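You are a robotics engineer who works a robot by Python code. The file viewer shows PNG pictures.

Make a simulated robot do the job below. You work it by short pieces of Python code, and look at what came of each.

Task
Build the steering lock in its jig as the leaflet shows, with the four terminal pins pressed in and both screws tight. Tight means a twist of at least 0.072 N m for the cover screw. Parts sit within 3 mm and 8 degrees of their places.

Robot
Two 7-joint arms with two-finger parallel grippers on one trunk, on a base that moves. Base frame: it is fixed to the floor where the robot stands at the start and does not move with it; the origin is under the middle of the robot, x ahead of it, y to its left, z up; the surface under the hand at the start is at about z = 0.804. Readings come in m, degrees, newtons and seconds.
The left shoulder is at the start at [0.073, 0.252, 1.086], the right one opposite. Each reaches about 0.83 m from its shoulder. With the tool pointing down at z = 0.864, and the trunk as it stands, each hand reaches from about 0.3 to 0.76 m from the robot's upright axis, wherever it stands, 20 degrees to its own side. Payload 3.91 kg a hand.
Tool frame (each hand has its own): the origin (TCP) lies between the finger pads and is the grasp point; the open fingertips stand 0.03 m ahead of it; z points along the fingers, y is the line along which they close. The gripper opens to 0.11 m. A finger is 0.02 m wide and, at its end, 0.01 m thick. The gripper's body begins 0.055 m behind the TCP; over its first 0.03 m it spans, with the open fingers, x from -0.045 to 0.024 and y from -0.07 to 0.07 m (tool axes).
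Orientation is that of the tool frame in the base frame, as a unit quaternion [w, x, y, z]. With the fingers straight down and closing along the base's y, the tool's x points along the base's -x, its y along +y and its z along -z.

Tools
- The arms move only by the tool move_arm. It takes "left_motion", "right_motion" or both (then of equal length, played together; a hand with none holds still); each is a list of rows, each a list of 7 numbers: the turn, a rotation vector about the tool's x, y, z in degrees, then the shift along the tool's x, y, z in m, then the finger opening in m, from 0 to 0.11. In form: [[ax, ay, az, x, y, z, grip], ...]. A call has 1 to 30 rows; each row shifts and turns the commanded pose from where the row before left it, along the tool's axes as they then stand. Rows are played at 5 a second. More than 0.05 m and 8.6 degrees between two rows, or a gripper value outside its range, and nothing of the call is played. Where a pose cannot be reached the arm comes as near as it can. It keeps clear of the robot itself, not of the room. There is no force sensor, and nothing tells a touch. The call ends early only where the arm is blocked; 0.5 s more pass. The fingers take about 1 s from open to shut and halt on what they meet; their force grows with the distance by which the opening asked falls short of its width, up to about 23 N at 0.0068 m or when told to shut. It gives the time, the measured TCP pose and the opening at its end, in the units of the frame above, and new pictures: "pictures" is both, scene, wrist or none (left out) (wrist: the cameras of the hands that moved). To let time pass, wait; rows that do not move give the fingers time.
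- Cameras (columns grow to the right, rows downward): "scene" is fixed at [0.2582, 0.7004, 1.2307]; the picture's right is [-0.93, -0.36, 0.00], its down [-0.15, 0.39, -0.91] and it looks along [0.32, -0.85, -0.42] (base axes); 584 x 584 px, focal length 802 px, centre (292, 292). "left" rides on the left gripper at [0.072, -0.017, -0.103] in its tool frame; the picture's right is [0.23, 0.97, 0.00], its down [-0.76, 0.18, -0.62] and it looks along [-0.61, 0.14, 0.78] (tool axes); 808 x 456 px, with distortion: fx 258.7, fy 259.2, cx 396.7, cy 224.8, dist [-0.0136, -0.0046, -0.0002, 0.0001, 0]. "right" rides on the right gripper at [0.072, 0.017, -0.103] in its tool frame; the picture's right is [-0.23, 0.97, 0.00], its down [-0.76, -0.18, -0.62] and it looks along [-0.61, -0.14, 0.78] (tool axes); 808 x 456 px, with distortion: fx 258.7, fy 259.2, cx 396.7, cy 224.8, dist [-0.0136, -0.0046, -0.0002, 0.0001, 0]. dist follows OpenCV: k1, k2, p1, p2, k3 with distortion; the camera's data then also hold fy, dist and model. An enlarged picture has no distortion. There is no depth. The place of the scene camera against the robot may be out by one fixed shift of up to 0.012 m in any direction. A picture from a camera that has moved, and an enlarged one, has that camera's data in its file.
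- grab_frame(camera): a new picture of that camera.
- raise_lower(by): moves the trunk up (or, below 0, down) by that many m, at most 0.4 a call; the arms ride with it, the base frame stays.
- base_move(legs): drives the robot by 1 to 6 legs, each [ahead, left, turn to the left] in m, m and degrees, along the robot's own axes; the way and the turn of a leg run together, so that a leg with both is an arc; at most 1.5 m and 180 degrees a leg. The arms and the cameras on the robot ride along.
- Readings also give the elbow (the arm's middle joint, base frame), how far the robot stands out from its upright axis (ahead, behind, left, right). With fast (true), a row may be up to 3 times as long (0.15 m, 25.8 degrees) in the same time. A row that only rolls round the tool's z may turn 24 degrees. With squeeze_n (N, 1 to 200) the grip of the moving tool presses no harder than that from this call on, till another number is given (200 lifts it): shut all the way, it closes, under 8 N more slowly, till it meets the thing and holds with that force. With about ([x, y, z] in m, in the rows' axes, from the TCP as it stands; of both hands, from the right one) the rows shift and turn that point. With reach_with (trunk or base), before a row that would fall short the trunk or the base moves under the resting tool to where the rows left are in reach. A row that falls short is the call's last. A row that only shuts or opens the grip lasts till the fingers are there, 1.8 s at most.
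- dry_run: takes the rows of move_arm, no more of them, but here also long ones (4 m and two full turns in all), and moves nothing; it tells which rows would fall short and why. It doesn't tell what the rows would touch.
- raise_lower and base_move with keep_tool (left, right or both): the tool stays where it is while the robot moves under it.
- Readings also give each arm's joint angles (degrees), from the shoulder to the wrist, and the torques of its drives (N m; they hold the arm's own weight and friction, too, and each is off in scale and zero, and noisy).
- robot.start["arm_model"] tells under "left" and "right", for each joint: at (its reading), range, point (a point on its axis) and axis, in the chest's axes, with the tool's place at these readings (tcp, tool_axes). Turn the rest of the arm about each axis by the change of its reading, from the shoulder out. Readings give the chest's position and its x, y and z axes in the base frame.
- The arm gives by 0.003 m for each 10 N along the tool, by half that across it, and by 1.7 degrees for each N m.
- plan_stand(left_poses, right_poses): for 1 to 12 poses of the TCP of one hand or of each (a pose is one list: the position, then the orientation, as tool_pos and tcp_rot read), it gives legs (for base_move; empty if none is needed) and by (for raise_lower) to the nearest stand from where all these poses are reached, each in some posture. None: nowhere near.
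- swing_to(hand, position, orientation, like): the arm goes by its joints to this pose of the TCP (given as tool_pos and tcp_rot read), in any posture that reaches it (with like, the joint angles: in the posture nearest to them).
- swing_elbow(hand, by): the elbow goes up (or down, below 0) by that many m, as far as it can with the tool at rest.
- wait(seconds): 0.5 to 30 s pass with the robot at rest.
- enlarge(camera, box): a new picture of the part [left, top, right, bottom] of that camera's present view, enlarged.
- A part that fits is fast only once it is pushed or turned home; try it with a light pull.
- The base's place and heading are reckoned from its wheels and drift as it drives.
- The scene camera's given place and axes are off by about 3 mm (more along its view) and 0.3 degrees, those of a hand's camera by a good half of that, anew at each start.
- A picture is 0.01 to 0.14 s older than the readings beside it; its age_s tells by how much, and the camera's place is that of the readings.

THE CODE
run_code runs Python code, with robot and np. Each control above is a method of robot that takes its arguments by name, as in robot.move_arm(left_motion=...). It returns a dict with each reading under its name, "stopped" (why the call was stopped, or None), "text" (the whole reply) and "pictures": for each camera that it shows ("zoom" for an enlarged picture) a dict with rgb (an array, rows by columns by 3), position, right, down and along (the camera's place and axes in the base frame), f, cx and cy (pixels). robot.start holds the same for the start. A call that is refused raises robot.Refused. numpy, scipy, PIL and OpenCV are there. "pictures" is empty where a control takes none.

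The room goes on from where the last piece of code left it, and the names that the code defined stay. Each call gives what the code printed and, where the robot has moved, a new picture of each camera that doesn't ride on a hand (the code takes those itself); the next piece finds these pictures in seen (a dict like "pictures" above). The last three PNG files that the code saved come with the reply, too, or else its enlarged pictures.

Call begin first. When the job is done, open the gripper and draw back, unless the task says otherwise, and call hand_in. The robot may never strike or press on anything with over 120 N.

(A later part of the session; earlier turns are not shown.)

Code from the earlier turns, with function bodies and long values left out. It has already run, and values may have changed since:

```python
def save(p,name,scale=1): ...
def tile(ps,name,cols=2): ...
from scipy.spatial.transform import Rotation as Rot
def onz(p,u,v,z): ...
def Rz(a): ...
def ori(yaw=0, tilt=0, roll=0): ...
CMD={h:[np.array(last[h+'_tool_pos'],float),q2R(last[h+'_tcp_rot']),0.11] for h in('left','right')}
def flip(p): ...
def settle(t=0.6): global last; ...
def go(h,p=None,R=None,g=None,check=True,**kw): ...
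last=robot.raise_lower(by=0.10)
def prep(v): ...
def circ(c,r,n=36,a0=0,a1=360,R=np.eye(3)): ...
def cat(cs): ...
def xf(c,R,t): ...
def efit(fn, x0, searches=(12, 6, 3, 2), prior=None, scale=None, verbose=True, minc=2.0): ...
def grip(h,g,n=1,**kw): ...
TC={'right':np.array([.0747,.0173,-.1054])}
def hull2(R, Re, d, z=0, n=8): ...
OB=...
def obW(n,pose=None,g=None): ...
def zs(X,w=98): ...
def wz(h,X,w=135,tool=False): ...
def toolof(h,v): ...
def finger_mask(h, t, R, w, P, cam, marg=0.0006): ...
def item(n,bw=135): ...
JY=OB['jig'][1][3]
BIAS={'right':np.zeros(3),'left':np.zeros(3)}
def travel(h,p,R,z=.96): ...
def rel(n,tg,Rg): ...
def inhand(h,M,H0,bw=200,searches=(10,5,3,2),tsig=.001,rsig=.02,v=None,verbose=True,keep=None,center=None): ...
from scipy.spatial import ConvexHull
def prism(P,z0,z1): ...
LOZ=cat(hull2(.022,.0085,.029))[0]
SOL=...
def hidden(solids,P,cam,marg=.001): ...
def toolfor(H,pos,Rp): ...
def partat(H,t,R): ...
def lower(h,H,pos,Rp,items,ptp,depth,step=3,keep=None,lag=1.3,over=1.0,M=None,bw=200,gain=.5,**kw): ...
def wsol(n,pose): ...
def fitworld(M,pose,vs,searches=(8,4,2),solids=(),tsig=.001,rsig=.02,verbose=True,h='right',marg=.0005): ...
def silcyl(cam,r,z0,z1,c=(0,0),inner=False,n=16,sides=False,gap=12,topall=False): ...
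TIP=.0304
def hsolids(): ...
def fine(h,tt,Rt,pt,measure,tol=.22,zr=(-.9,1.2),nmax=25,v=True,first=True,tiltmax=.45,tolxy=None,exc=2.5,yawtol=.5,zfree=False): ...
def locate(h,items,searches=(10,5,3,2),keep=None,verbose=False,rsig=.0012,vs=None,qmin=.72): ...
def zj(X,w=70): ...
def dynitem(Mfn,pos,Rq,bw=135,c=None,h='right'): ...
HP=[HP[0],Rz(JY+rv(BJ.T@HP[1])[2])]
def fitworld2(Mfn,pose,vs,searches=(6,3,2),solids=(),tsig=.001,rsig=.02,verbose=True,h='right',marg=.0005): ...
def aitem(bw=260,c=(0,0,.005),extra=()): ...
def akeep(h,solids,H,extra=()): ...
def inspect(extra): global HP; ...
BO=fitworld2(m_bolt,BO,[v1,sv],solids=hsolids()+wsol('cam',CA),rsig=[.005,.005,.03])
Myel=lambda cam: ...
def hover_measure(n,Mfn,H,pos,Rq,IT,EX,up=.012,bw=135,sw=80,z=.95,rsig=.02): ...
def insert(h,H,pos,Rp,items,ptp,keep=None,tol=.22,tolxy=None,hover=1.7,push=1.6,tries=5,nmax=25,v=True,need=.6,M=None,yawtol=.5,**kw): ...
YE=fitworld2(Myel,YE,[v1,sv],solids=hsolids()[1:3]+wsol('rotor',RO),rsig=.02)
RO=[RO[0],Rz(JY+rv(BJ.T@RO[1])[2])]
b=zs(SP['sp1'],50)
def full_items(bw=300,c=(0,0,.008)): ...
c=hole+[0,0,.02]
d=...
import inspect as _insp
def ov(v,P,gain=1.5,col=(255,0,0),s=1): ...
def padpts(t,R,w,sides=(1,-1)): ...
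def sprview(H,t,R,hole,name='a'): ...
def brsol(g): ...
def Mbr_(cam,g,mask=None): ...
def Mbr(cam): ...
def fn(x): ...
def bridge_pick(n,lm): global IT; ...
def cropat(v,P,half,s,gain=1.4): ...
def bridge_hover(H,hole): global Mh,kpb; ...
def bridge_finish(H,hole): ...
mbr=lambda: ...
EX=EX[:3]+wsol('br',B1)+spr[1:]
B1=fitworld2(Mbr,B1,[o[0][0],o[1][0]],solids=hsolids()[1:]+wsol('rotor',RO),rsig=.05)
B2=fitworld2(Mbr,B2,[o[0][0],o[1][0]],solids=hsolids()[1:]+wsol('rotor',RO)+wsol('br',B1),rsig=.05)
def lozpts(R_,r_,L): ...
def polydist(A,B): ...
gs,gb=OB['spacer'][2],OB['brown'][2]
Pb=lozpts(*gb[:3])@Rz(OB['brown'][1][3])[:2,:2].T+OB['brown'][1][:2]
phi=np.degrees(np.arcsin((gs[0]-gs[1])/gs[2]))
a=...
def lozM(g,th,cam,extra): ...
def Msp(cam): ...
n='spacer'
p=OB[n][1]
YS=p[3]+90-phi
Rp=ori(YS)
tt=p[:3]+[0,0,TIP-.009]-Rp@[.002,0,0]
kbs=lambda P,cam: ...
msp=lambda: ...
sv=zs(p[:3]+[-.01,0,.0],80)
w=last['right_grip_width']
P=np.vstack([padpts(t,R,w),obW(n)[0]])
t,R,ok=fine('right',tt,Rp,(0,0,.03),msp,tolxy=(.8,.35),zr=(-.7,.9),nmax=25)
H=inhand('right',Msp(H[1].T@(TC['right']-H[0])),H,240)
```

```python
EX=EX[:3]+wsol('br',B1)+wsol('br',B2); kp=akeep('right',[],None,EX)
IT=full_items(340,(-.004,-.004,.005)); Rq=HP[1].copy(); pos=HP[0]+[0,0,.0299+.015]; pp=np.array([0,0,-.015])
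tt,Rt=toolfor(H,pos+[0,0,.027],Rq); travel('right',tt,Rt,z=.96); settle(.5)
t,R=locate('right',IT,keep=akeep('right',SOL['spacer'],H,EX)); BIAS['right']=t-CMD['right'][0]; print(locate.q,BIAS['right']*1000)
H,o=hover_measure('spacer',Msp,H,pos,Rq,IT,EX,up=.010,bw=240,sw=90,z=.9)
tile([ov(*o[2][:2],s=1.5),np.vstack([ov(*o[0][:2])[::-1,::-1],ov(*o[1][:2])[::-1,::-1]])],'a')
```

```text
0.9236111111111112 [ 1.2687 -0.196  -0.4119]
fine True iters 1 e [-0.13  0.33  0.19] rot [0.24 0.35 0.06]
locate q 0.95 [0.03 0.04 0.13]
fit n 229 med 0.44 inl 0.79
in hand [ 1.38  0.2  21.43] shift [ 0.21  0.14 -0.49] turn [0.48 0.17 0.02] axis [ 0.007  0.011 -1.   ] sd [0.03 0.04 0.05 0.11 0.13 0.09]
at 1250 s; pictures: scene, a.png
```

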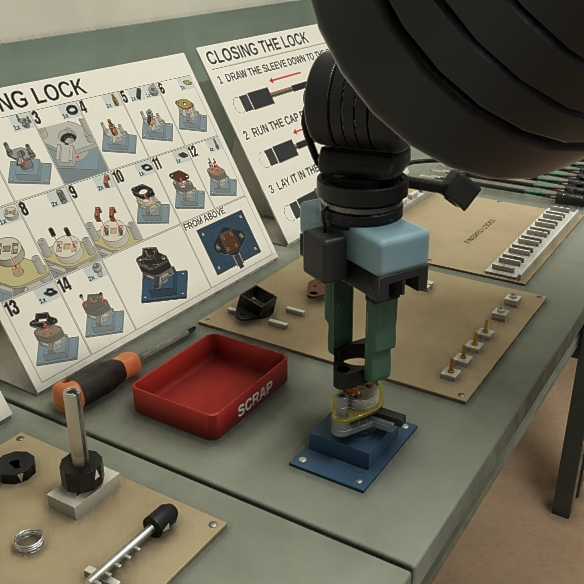

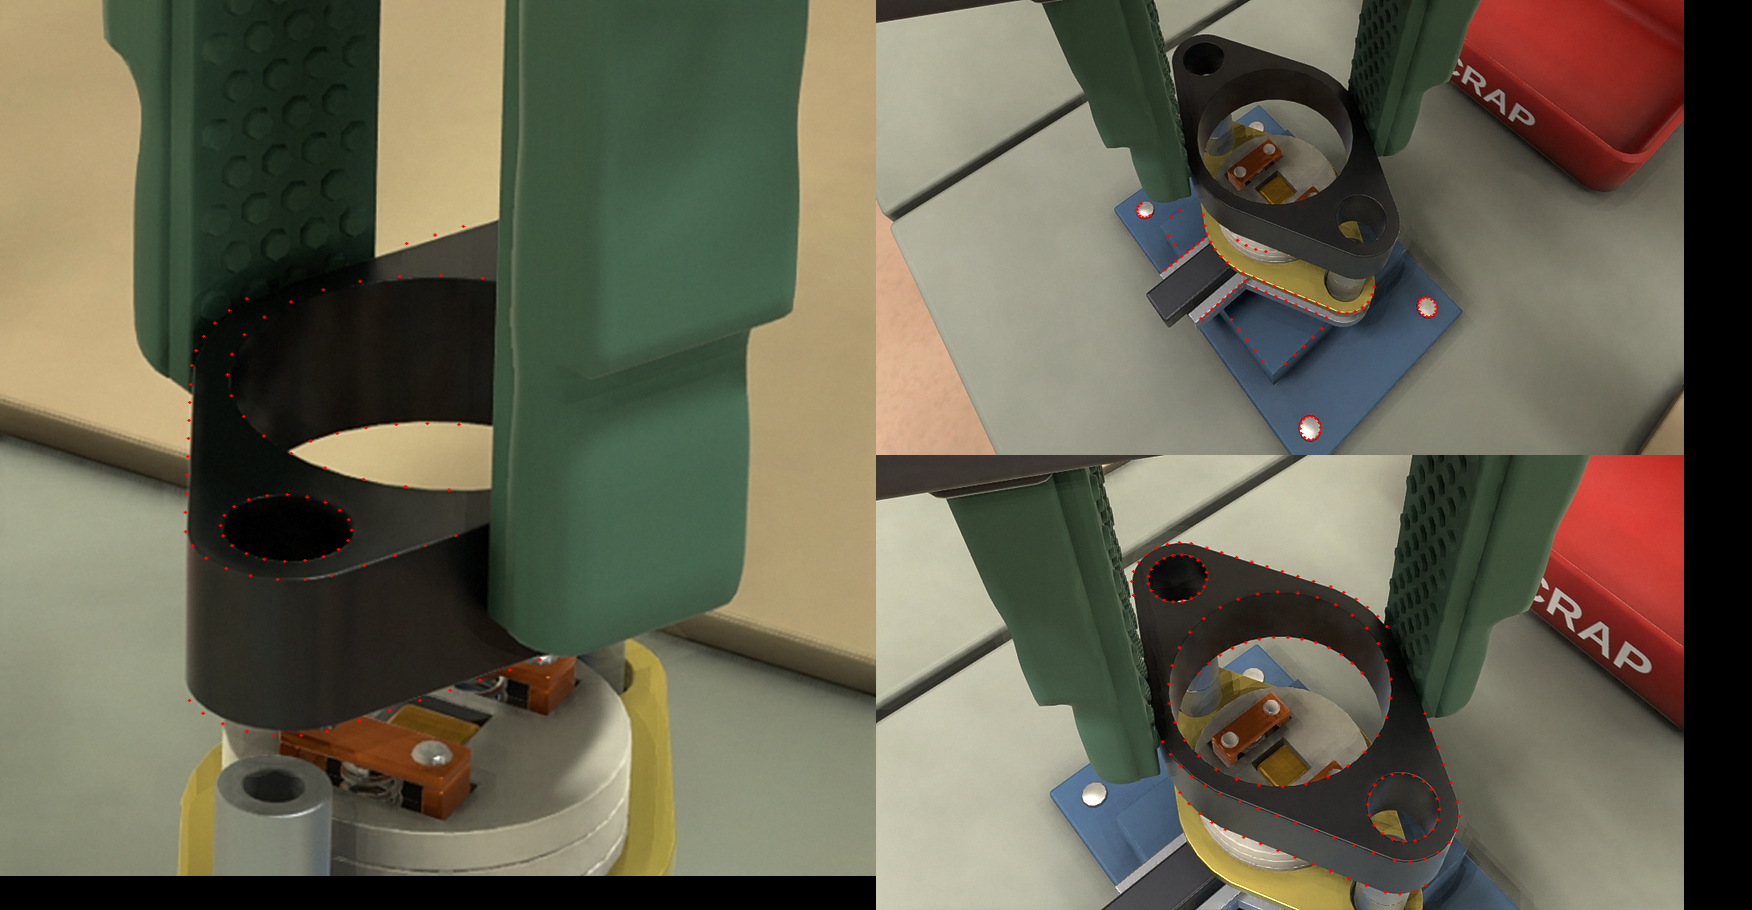

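```python
wv,sv=o[1][0],o[2][0]; t,R=toolof('right',wv); w=last['right_grip_width']
def Msp_(cam,th,dR,db):
    g=OB['spacer'][2].copy(); g0=g.copy(); g[:2]+=dR; g[4]+=db; az=np.degrees(np.arctan2(cam[1],cam[0]))
    P0,T0=cat(hull2(*g0[:3])); P,T=cat(hull2(*g[:3])); nrm=np.c_[T0[:,1],-T0[:,0],0*T0[:,0]]; nrm*=np.sign((nrm[:,:2]*P0[:,:2]).sum(1))[:,None]
    d=cam-P0; d/=np.linalg.norm(d,axis=1)[:,None]; f=(nrm*d).sum(1); k=f>.12; kt=f<-.05
    b0=circ((0,0,-.015),g0[4],14,az+120,az+240); b=circ((0,0,-th),g[4],14,az+120,az+240); lam=(0-cam[2])/(b0[0][:,2]-cam[2]); q=cam+(b0[0]-cam)*lam[:,None]; kb=np.hypot(q[:,0],q[:,1])<g0[4]-.001
    return cat([(P[kt],T[kt]),(P[k]-[0,0,th],T[k]),(b[0][kb],b[1][kb]),circ((0,0,0),g[4],32)]+[circ((0,s*g[2],0),g[3],20) for s in(1,-1)])
pp_,Rr=partat(H,t,R); cams=[Rr.T@(v['position']-pp_) for v in(wv,sv)]
ks_=[~finger_mask('right',t,R,w,xf(Msp_(c,.015,0,0),Rr,pp_)[0],v['position'],.0012) for c,v in zip(cams,(wv,sv))]
pose=lambda x:(H[0]+x[:3],Rot.from_rotvec(x[3:6]).as_matrix()@H[1])
def fn(x):
    a,b=partat(pose(x),t,R); out=[]
    for c,v,k in zip(cams,(wv,sv),ks_):
        P,T=xf(Msp_(c,*x[6:]),b,a); out.append((v,P[k],T[k]))
    return out
x=efit(fn,np.r_[np.zeros(6),.015,0,0],(5,3,2),scale=.001); print(x[:3]*1000,np.degrees(x[3:6]),x[6:]*1000,efit.sd*1000)
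H=pose(x); SPD=x[6:].copy(); Msp=lambda cam:Msp_(cam,*SPD); print(H[0]*1000,H[1][:,2])
kps=akeep('right',SOL['spacer'],H,EX); Mh=Msp(H[1].T@(TC['right']-H[0]))
r=insert('right',H,pos,Rq,IT,pp,keep=kps,tol=.2,M=Mh,tries=1,push=1.8,yawtol=.3); print(r)
sv=zj(pos-[0,0,.012],90); tile([flip(locate.o[0][0]),sv],'a')
```

```text
fit n 187 med 0.2 inl 0.93
[ 0.0033 -0.0389  0.102 ] [-0.6028  0.1566  0.0165] [14.5306 -0.0316 -0.0582] [0.012  0.0121 0.0206 1.0785 0.9505 0.6535 0.0274 0.0135 0.0132]
[ 1.3825  0.1652 21.5281] [ 0.0047  0.0008 -0.9999]
fine True iters 4 e [0.01 0.16 0.45] rot [0.22 0.18 0.04]
hover [-0.08  0.14  2.16] True
push part err [-0.18  0.24 -1.03] rot [ 0.05  0.23 -0.  ] act-cmd [2.38 0.49 0.65]
  slip mm [ 0.03  0.   -0.05] deg 0.29
True
at 1257 s; pictures: scene, a.png
```

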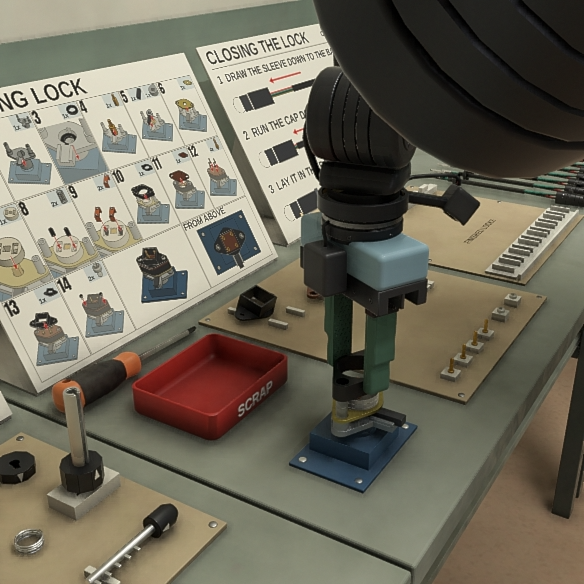

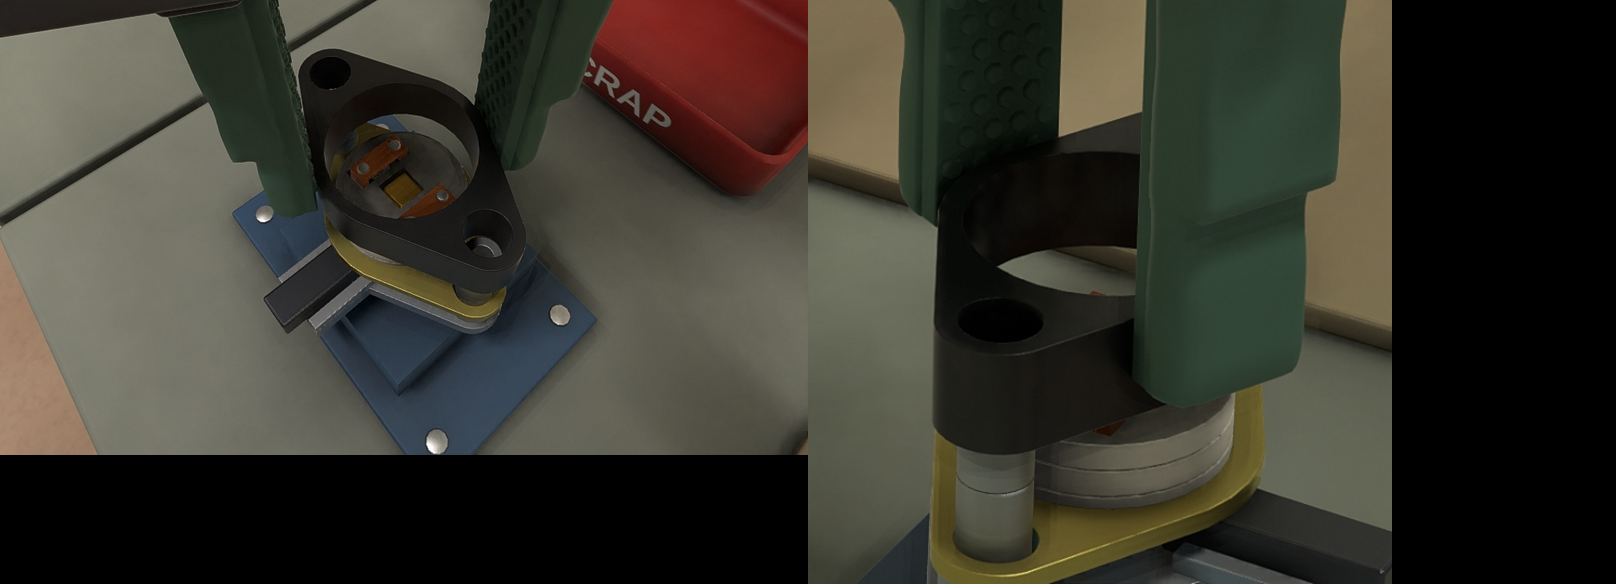

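```python
e,H2,ok=lower('right',H,pos,Rq,IT,pp,18.6,step=3,keep=kps,M=Mh,over=.6); print(ok,e,(H2[0]-H[0])*1000)
sv=zj(HP[0]+[0,0,.018],90); tile([flip(locate.o[0][0]),sv],'a')
```

```text
start part err [-0.19  0.24 -1.02] rot [ 0.05  0.23 -0.  ] act-cmd [2.38 0.49 0.66]
down 3.0 part err [ 0.27 -0.69 -4.  ] rot [-0.21  0.19 -0.16] act-cmd [ 2.61 -0.3   0.6 ]
down 3.0 part err [-0.28  0.16 -7.  ] rot [-0.16  0.1  -0.17] act-cmd [2.3  0.26 0.61]
down 3.0 part err [  0.31   0.31 -10.75] rot [-0.11 -0.05 -0.15] act-cmd [ 2.69  0.37 -0.14]
down 3.0 part err [  0.04   0.46 -14.06] rot [-0.1   0.06 -0.15] act-cmd [ 2.62  0.68 -0.42]
down 3.0 part err [ -1.23  -0.65 -14.81] rot [-1.34  0.99 -1.02] act-cmd [2.37 0.81 0.14]
down 3.0 part err [ -0.13   0.46 -19.46] rot [ 0.3  -0.11  0.02] act-cmd [1.63 0.54 0.48]
True [ -0.1318   0.4649 -19.4627] [-0.1197 -0.0903  0.2518]
at 1266 s; pictures: scene, a.png
```

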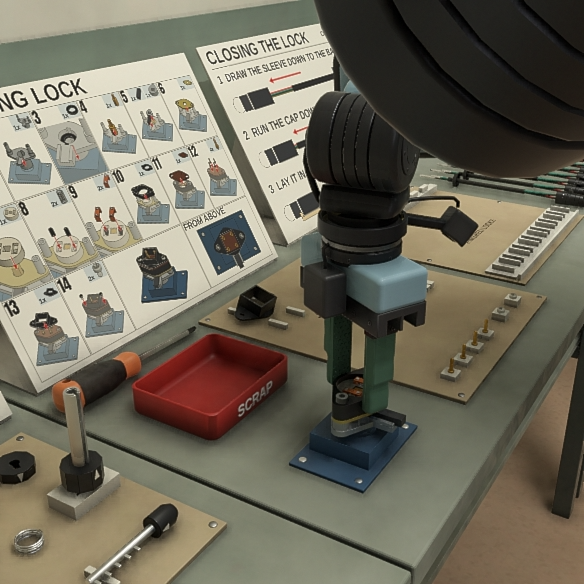

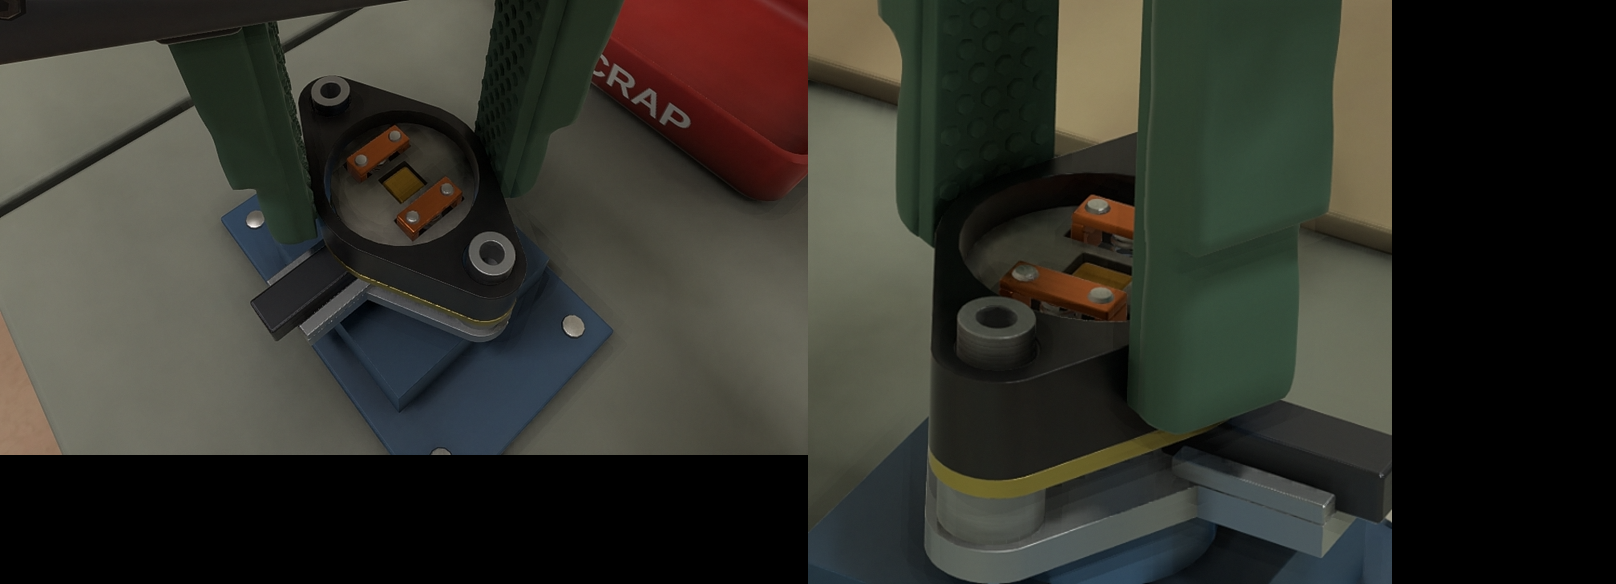

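```python
grip('right',.056,squeeze_n=12); settle(.7)
go('right',CMD['right'][0]+[0,0,.035],step=.008,v=False); grip('right',.08,squeeze_n=20)
go('right',HP[0]+[0,0,.09],ori(JY),v=False); settle(.5)
SPC=[HP[0]+[0,0,.0257],HP[1].copy()]; SOL['spacer']=[prism(lozpts(*gs[:3])[::3],-.0145,0)]
v1,sv=inspect(wsol('bolt',BO)+wsol('yel',YE)+wsol('spacer',SPC))
SPC=fitworld2(Msp,SPC,[v1,sv],solids=hsolids()[1:3]+wsol('rotor',RO),rsig=.02); o=fitworld.o
tile([ov(*o[0][:2])[::-1,::-1],ov(*o[1][:2])],'a')
```

```text
grip 0.0562
grip 0.0802
fit n 169 med 0.25 inl 0.96
pose rel jig [-0.39  0.6  16.89] rot [ 0.18 -0.08  0.17] sd [0.03 0.03 0.02 0.04 0.06 0.03]
q 0.84 pose rel housing [-0.34  0.23 25.95] rot [ 0.18  0.14 -0.01] sd [0.01 0.02 0.02 0.03 0.07 0.04]
at 1272 s; pictures: scene, a.png
```

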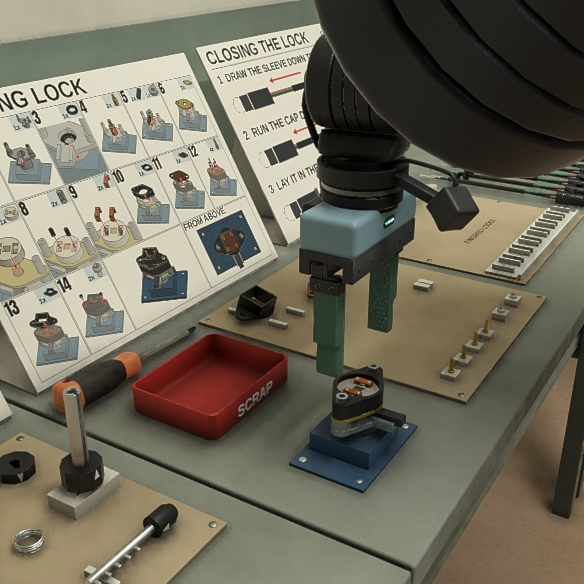

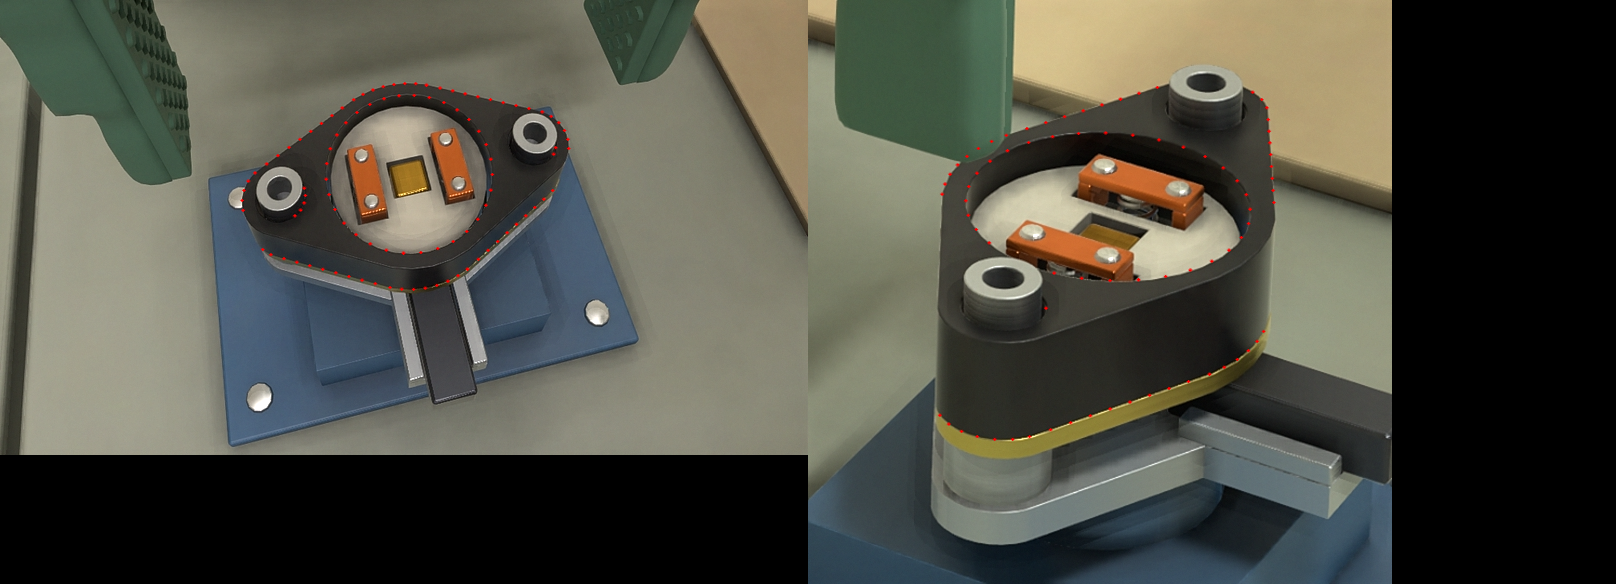

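```python
def Mbn(cam,th=.004):
    g=OB['brown'][2]; P,T=cat(hull2(*g[:3])); nrm=np.c_[T[:,1],-T[:,0],0*T[:,0]]; nrm*=np.sign((nrm[:,:2]*P[:,:2]).sum(1))[:,None]
    d=cam-P; d/=np.linalg.norm(d,axis=1)[:,None]; f=(nrm*d).sum(1); k=f>.15
    return cat([(P,T),(P[k]-[0,0,th],T[k])]+[circ((0,s*g[2],0),g[3],20) for s in(1,-1)]+[circ((a*g[4],b*g[5],0),g[6],12) for a in(1,-1) for b in(1,-1)])
SOL['brown']=[prism(lozpts(*gb[:3])[::3],-.004,0)]
n='brown'; p=OB[n][1]; Rp=ori(p[3]+90); tt=p[:3]+[0,0,TIP-.0033]
travel('right',tt+[0,0,.03],Rp,z=.95); grip('right',.054,squeeze_n=12); settle(.5)
mbn=lambda:locate('right',dynitem(Mbn,p[:3],Rz(p[3]),220))
t,R=mbn(); BIAS['right']=t-CMD['right'][0]; print(locate.q,locate.sd*1000,BIAS['right']*1000)
t,R,ok=fine('right',tt+[0,0,.010],Rp,(0,0,.03),mbn,tol=.8,zr=(-2,2))
t,R,ok=fine('right',tt,Rp,(0,0,.03),mbn,tolxy=(.6,.3),zr=(-.4,.4),nmax=30); print(locate.q,ok)
sv=zs(p[:3],80); w=last['right_grip_width']
P=np.vstack([padpts(t,R,w),xf(Mbn(Rz(p[3]).T@(sv['position']-p[:3])),Rz(p[3]),p[:3])[0]])
tile([ov(sv,P,s=1.5),ov(*locate.o[0][:2])[::-1,::-1]],'a')
```

```text
grip 0.0555
0.90625 [0.014  0.0325 0.0711 0.7411 0.6985 0.4714] [ 4.94    0.9975 -2.2696]
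fine True iters 1 e [ 0.02 -0.48 -0.66] rot [-0.01  0.08  0.14]
fine True iters 5 e [-0.03 -0.27  0.01] rot [0.02 0.03 0.08]
0.8910256410256411 True
at 1288 s; pictures: scene, a.png
```

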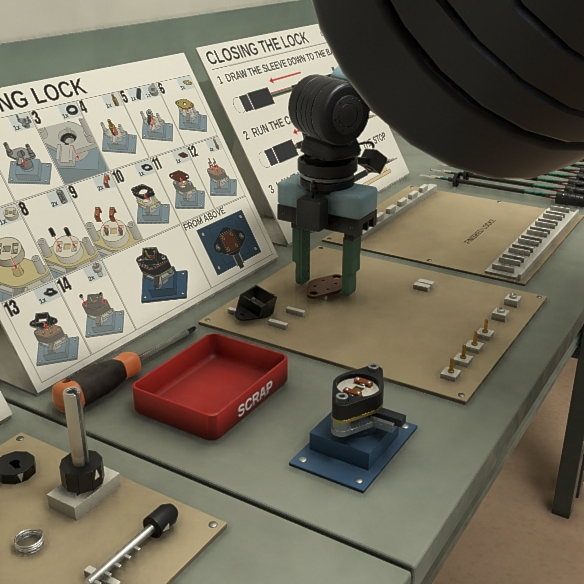

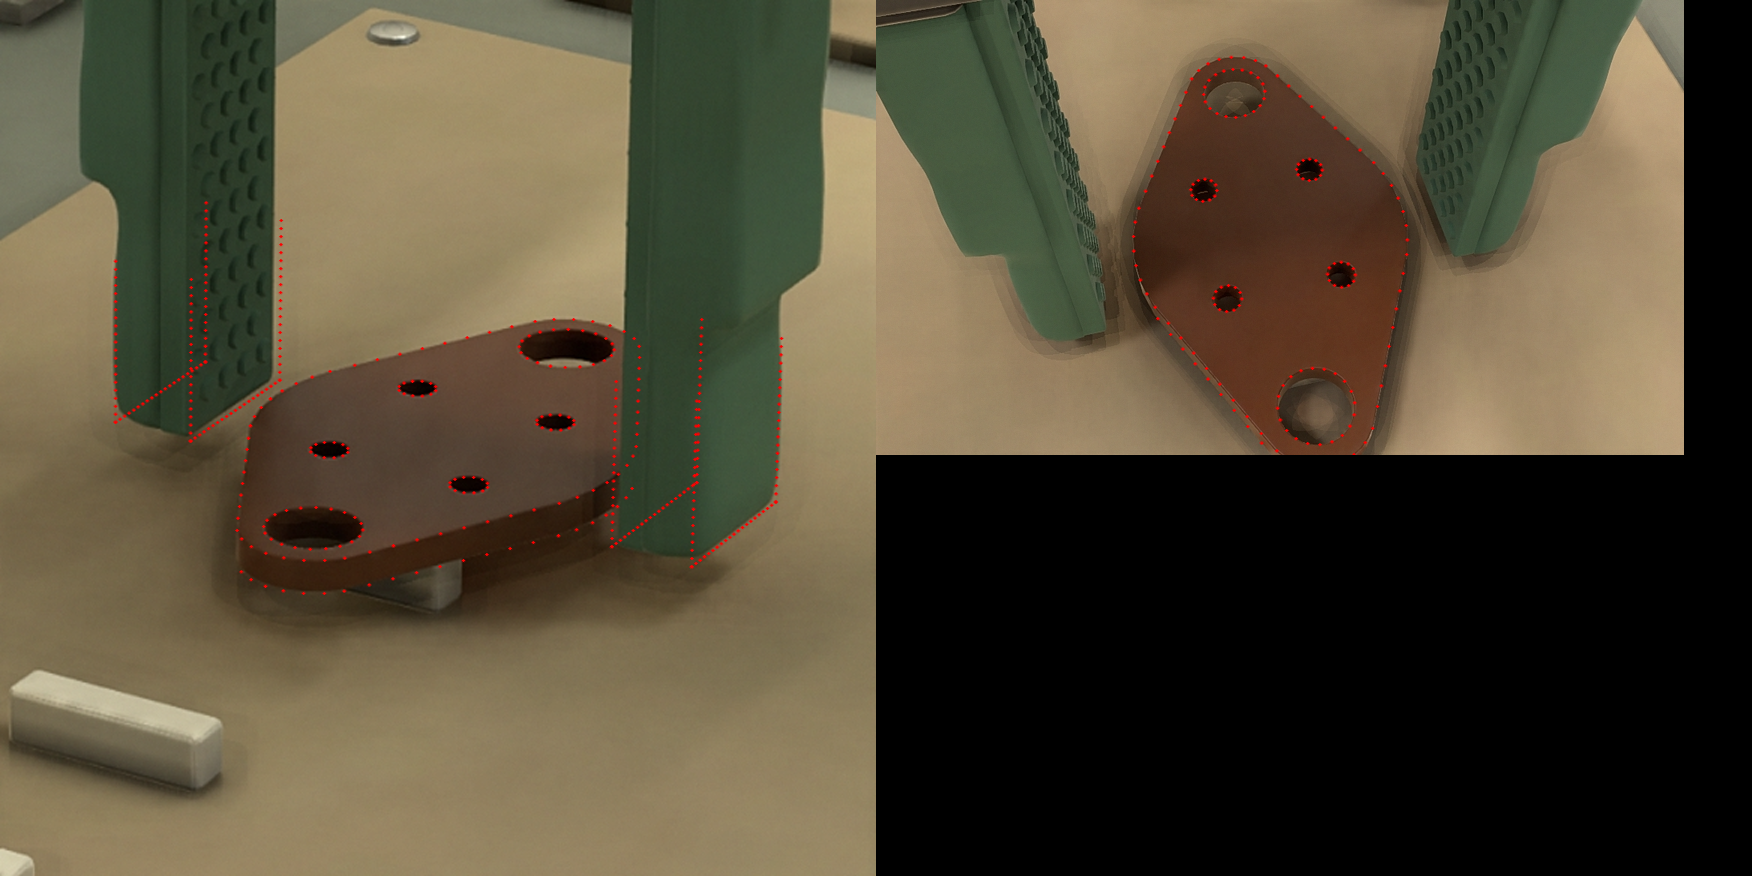

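```python
grip('right',0,squeeze_n=4); settle(1.); grip('right',0,squeeze_n=14); settle(.5); print(last['right_grip_width'])
H=rel(n,t,R); print(H[0]*1000)
go('right',CMD['right'][0]+[0,0,.03],step=.006,v=False,check=False); settle(.5); print(last['right_grip_width'])
H=inhand('right',Mbn(H[1].T@(TC['right']-H[0])),H,240)
# landmarks now: jig, channel, posts, spacer top, yellow edge
def stack_items(bw=340,c=(-.004,-.004,.008),extra=()):
    p_,R_,_=CMD['right']; cam=p_+R_@TC['right']
    return aitem(bw,c,[xf(Msp(SPC[1].T@(cam-SPC[0])),SPC[1],SPC[0])]+list(extra))
shrink=lambda s,f,dz0,dz1:np.c_[s[:,:2]*f,np.where(s[:,2]<s[:,2].mean(),s[:,2]+dz0,s[:,2]-dz1)]
EX=wsol('bolt',BO)+[prism(LOZ*.96,-.003,-.001)@YE[1].T+YE[0], shrink(SOL['spacer'][0],.94,.0012,.0012)@SPC[1].T+SPC[0]]
Rq=HP[1].copy(); pos=HP[0]+[0,0,.0299+.004]; pp=np.array([0,0,-.004])
tt,Rt=toolfor(H,pos+[0,0,.027],Rq); travel('right',tt,Rt,z=.96); settle(.5)
IT=stack_items()
t,R=locate('right',IT,keep=akeep('right',SOL['brown'],H,EX)); BIAS['right']=t-CMD['right'][0]; print(locate.q,BIAS['right']*1000)
H,o=hover_measure('brown',Mbn,H,pos,Rq,IT,EX,up=.010,bw=240,sw=90,z=.9)
tile([ov(*o[2][:2],s=1.5),np.vstack([ov(*o[0][:2])[::-1,::-1],ov(*o[1][:2])[::-1,::-1]])],'a')
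```

```text
grip 0.0433
grip 0.043
0.043
[-0.2352  0.1368 27.1116]
0.043
fit n 163 med 0.19 inl 0.95
in hand [-0.3   0.08 27.13] shift [-0.06 -0.06  0.01] turn [ 0.29 -0.09  0.05] sd [0.04 0.02 0.09 0.13 0.09 0.03]
0.823943661971831 [ 3.1323 -0.0131 -1.3104]
fine True iters 2 e [-0.29 -0.12  0.71] rot [ 0.19 -0.01  0.25]
locate q 0.9 [0.03 0.04 0.11]
fit n 60 med 0.35 inl 0.78
in hand [-1.02 -0.05 27.32] shift [-0.72 -0.13  0.19] turn [ 3.44 -2.    0.17] axis [ 0.036  0.066 -0.997] sd [0.09 0.07 0.08 0.35 0.23 0.21]
at 1303 s; pictures: scene, a.png
```

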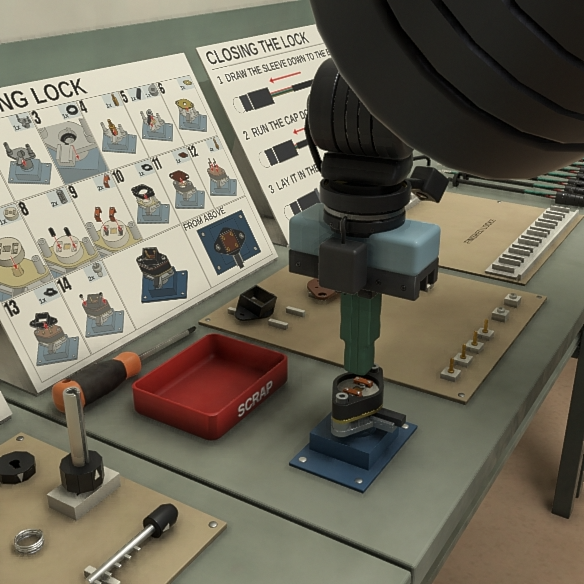

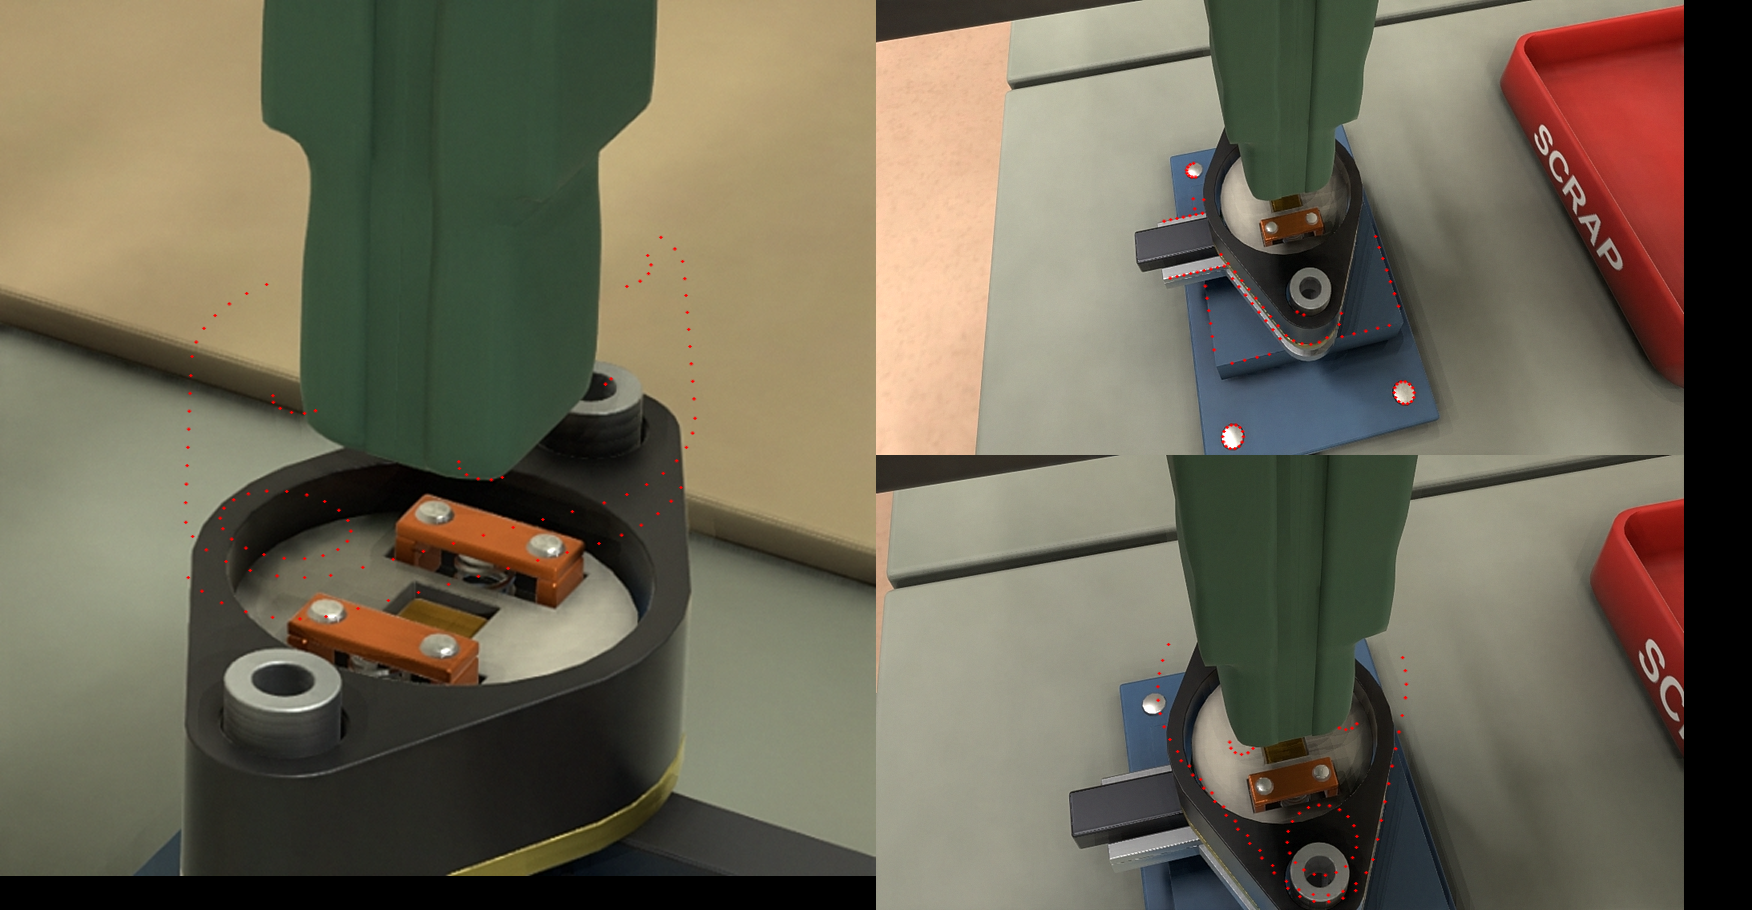

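```python
print(last['right_grip_width'])
go('right',CMD['right'][0]+[0,0,.05],v=False); grip('right',.08,squeeze_n=20)
p=OB['brown'][1]
travel('right',np.array([p[0],p[1]-.01,.90]),ori(JY+90),z=.96); settle(.5)
sv=zs(p[:3],100); wv=wz('right',p[:3],330)
tile([sv,flip(wv)],'a')
```

```text
0.0001
grip 0.08
at 1308 s; pictures: scene, a.png
```

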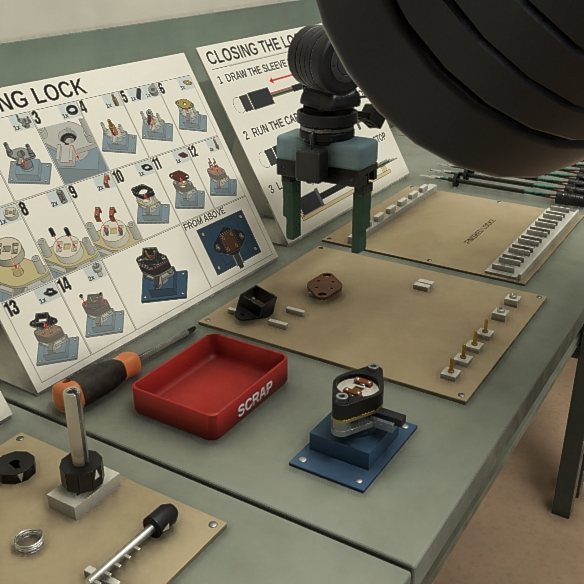

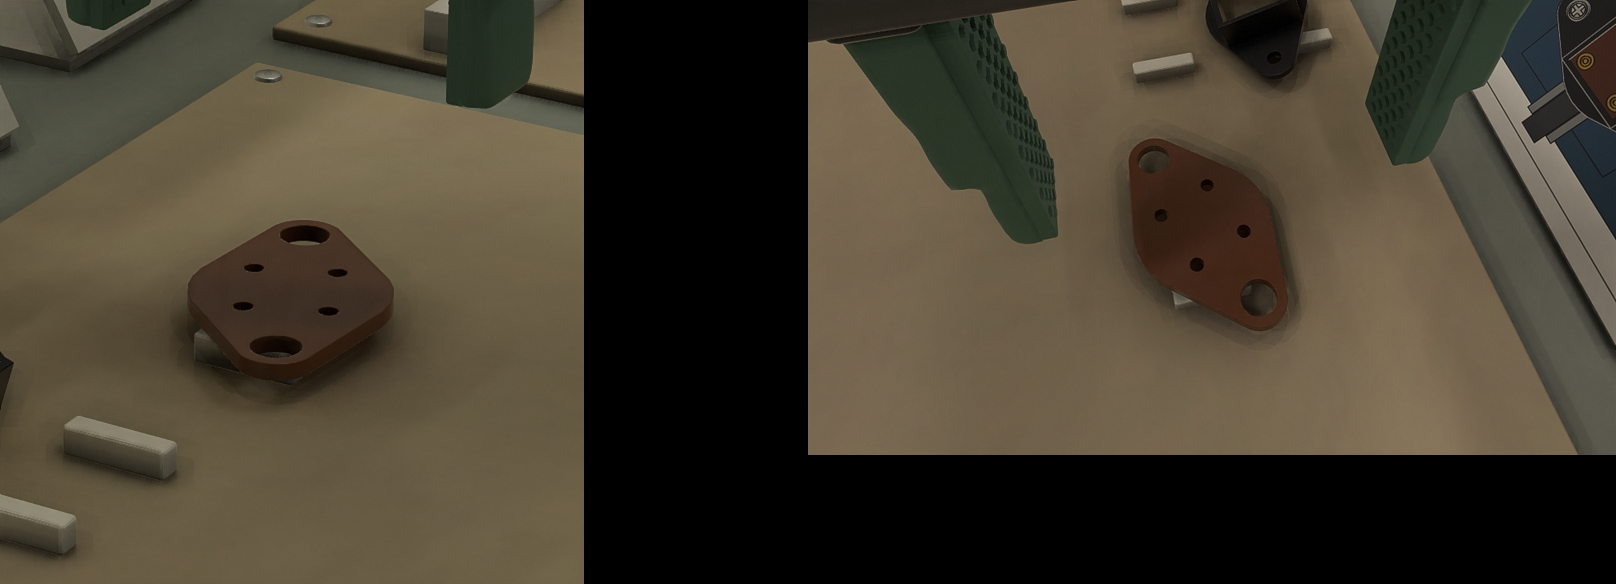

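```python
prep(sv); p0=OB['brown'][1].copy()
# coarse from the two big holes in the scene picture
a=onz(sv,(275,346),.8155) if True else None; b=onz(sv,(305,235),.8155); c=(np.array(a)+np.array(b))/2; d=np.array(a)-np.array(b); yw=np.degrees(np.arctan2(d[1],d[0]))-90; print(c,yw,np.linalg.norm(d))
def fn(x):
    Rr=Rz(x[2]); q=np.r_[x[:2],.8155]; return [(sv,*xf(M0,Rr,q))]
M0=Mbn(Rz(yw).T@(sv['position']-c))
x=efit(fn,np.r_[c[:2],yw],(6,3,2)); print(x)
OB['brown'][1]=np.r_[x[0],x[1],.8155,x[2]]; p=OB['brown'][1]; n='brown'
Rp=ori(p[3]+90-phi); tt=p[:3]+[0,0,TIP-.0055]
go('right',tt+[0,0,.03],Rp,v=False); grip('right',.054,squeeze_n=12); settle(.5)
mbn=lambda:locate('right',dynitem(Mbn,p[:3],Rz(p[3]),240))
t,R=mbn(); BIAS['right']=t-CMD['right'][0]; print(locate.q,locate.sd*1000,BIAS['right']*1000)
t,R,ok=fine('right',tt+[0,0,.010],Rp,(0,0,.03),mbn,tol=.8,zr=(-2,2))
sv=zs(p[:3],80); w=last['right_grip_width']
P=np.vstack([padpts(t,R,w),xf(Mbn(Rz(p[3]).T@(sv['position']-p[:3])),Rz(p[3]),p[:3])[0]])
tile([ov(sv,P,s=1.5),ov(*locate.o[0][:2])[::-1,::-1]],'a')
```

```text
Traceback (most recent call last):
  File "code158", line 3, in <module>
    a=onz(sv,(275,346),.8155) if True else None; b=onz(sv,(305,235),.8155); c=(np.array(a)+np.array(b))/2; d=np.array(a)-np.array(b); yw=np.degrees(np.arctan2(d[1],d[0]))-90; print(c,yw,np.linalg.norm(d))
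      ~~~^^^^^^^^^^^^^^^^^^^^
TypeError: onz() missing 1 required positional argument: 'z'
at 1308 s; pictures: none, as the robot has not moved
```

```python
a=onz(sv,275,346,.8155); b=onz(sv,305,235,.8155); c=(np.array(a)+np.array(b))/2; d=np.array(a)-np.array(b); yw=np.degrees(np.arctan2(d[1],d[0]))-90; print(c,yw,np.linalg.norm(d))
def fn(x):
    Rr=Rz(x[2]); q=np.r_[x[:2],.8155]; return [(sv,*xf(M0,Rr,q))]
M0=Mbn(Rz(yw).T@(sv['position']-c))
x=efit(fn,np.r_[c[:2],yw],(6,3,2)); print(x)
OB['brown'][1]=np.r_[x[0],x[1],.8155,x[2]]; p=OB['brown'][1]; n='brown'
Rp=ori(p[3]+90-phi); tt=p[:3]+[0,0,TIP-.0055]
go('right',tt+[0,0,.03],Rp,v=False); grip('right',.054,squeeze_n=12); settle(.5)
mbn=lambda:locate('right',dynitem(Mbn,p[:3],Rz(p[3]),240))
t,R=mbn(); BIAS['right']=t-CMD['right'][0]; print(locate.q,locate.sd*1000,BIAS['right']*1000)
t,R,ok=fine('right',tt+[0,0,.010],Rp,(0,0,.03),mbn,tol=.8,zr=(-2,2))
sv=zs(p[:3],80); w=last['right_grip_width']
P=np.vstack([padpts(t,R,w),xf(Mbn(Rz(p[3]).T@(sv['position']-p[:3])),Rz(p[3]),p[:3])[0]])
tile([ov(sv,P,s=1.5),ov(*locate.o[0][:2])[::-1,::-1]],'a')
```

```text
[ 0.5453 -0.1647  0.8155] 12.45741116845484 0.057774937960205115
fit n 180 med 0.32 inl 0.92
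[ 0.545  -0.1645 12.742 ]
grip 0.0552
0.9226190476190477 [0.0163 0.0323 0.0738 0.9006 0.7262 0.5676] [ 4.3328  0.0095 -2.9571]
fine True iters 1 e [0.25 0.26 0.71] rot [0.08 0.25 0.39]
at 1314 s; pictures: scene, a.png
```

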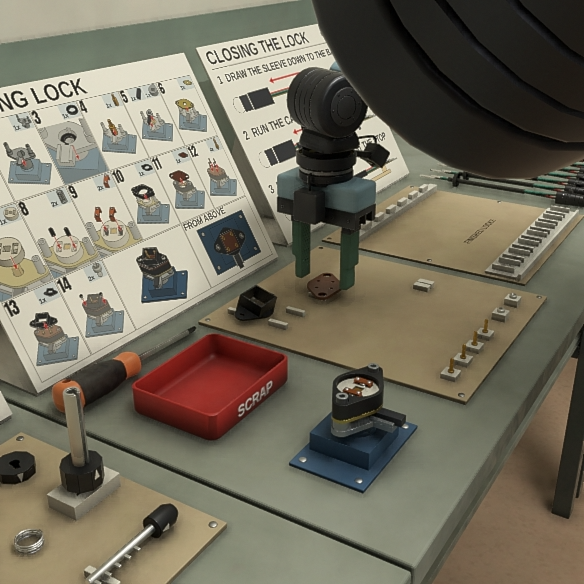

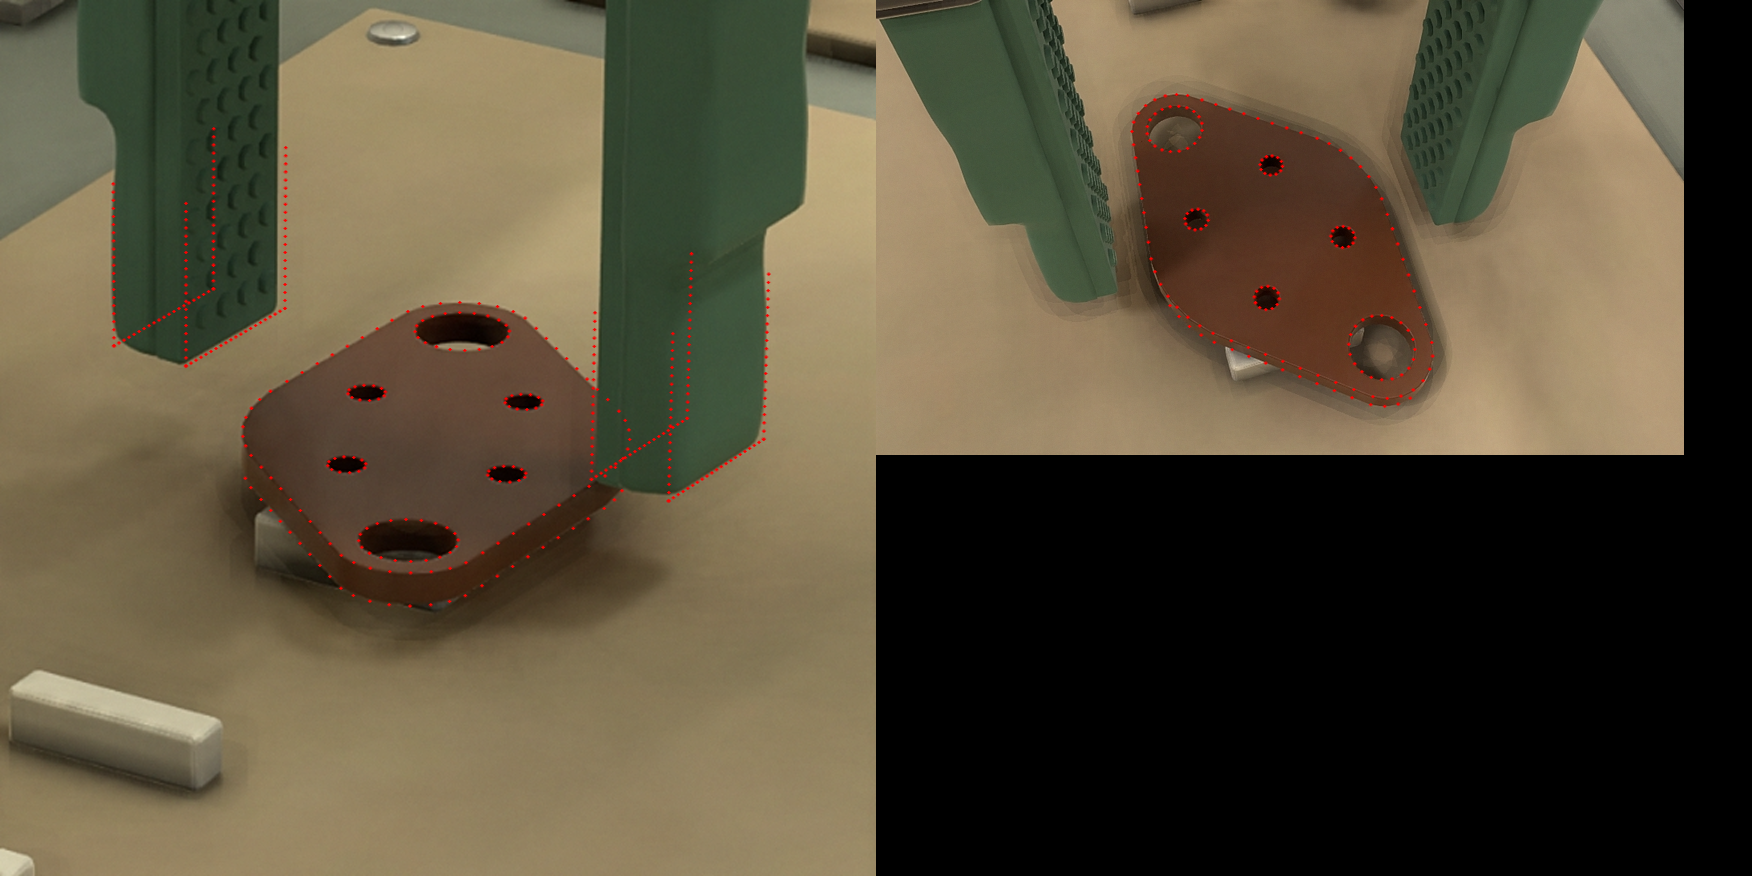

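```python
t,R,ok=fine('right',tt,Rp,(0,0,.03),mbn,tolxy=(.6,.3),zr=(-.5,.5),nmax=30); print(locate.q,ok); assert ok
grip('right',0,squeeze_n=4); settle(1.); grip('right',0,squeeze_n=10); settle(.5); print(last['right_grip_width'])
H=rel(n,t,R); print(H[0]*1000)
go('right',CMD['right'][0]+[0,0,.008],step=.004,v=False,check=False); settle(.5); print(last['right_grip_width'])
for k in range(3):
    H=inhand('right',Mbn(H[1].T@(TC['right']-H[0])),H,240); settle(3.); print(last['right_grip_width'])
save(ov(*inhand.o[0][:2],gain=1.4,s=1.5)[::-1,::-1],'a')
```

```text
fine True iters 2 e [ 0.35  0.33 -0.33] rot [0.06 0.2  0.4 ]
0.9053254437869822 True
grip 0.0439
grip 0.0438
0.0437
[ 0.4803  0.0875 24.5698]
0.0437
fit n 159 med 0.12 inl 0.95
in hand [ 1.11  0.05 24.63] shift [ 0.63 -0.03  0.06] turn [-0.19  0.04  0.13] sd [0.04 0.02 0.08 0.09 0.1  0.04]
0.0437
fit n 160 med 0.15 inl 0.96
in hand [ 1.11  0.06 24.63] shift [ 0.  0. -0.] turn [ 0.06 -0.03  0.02] sd [0.04 0.02 0.09 0.1  0.1  0.04]
0.0437
fit n 161 med 0.15 inl 0.95
in hand [ 1.09  0.05 24.67] shift [-0.02 -0.01  0.03] turn [-0.01 -0.03 -0.02] sd [0.04 0.02 0.08 0.1  0.1  0.04]
0.0437
at 1330 s; pictures: scene, a.png
```

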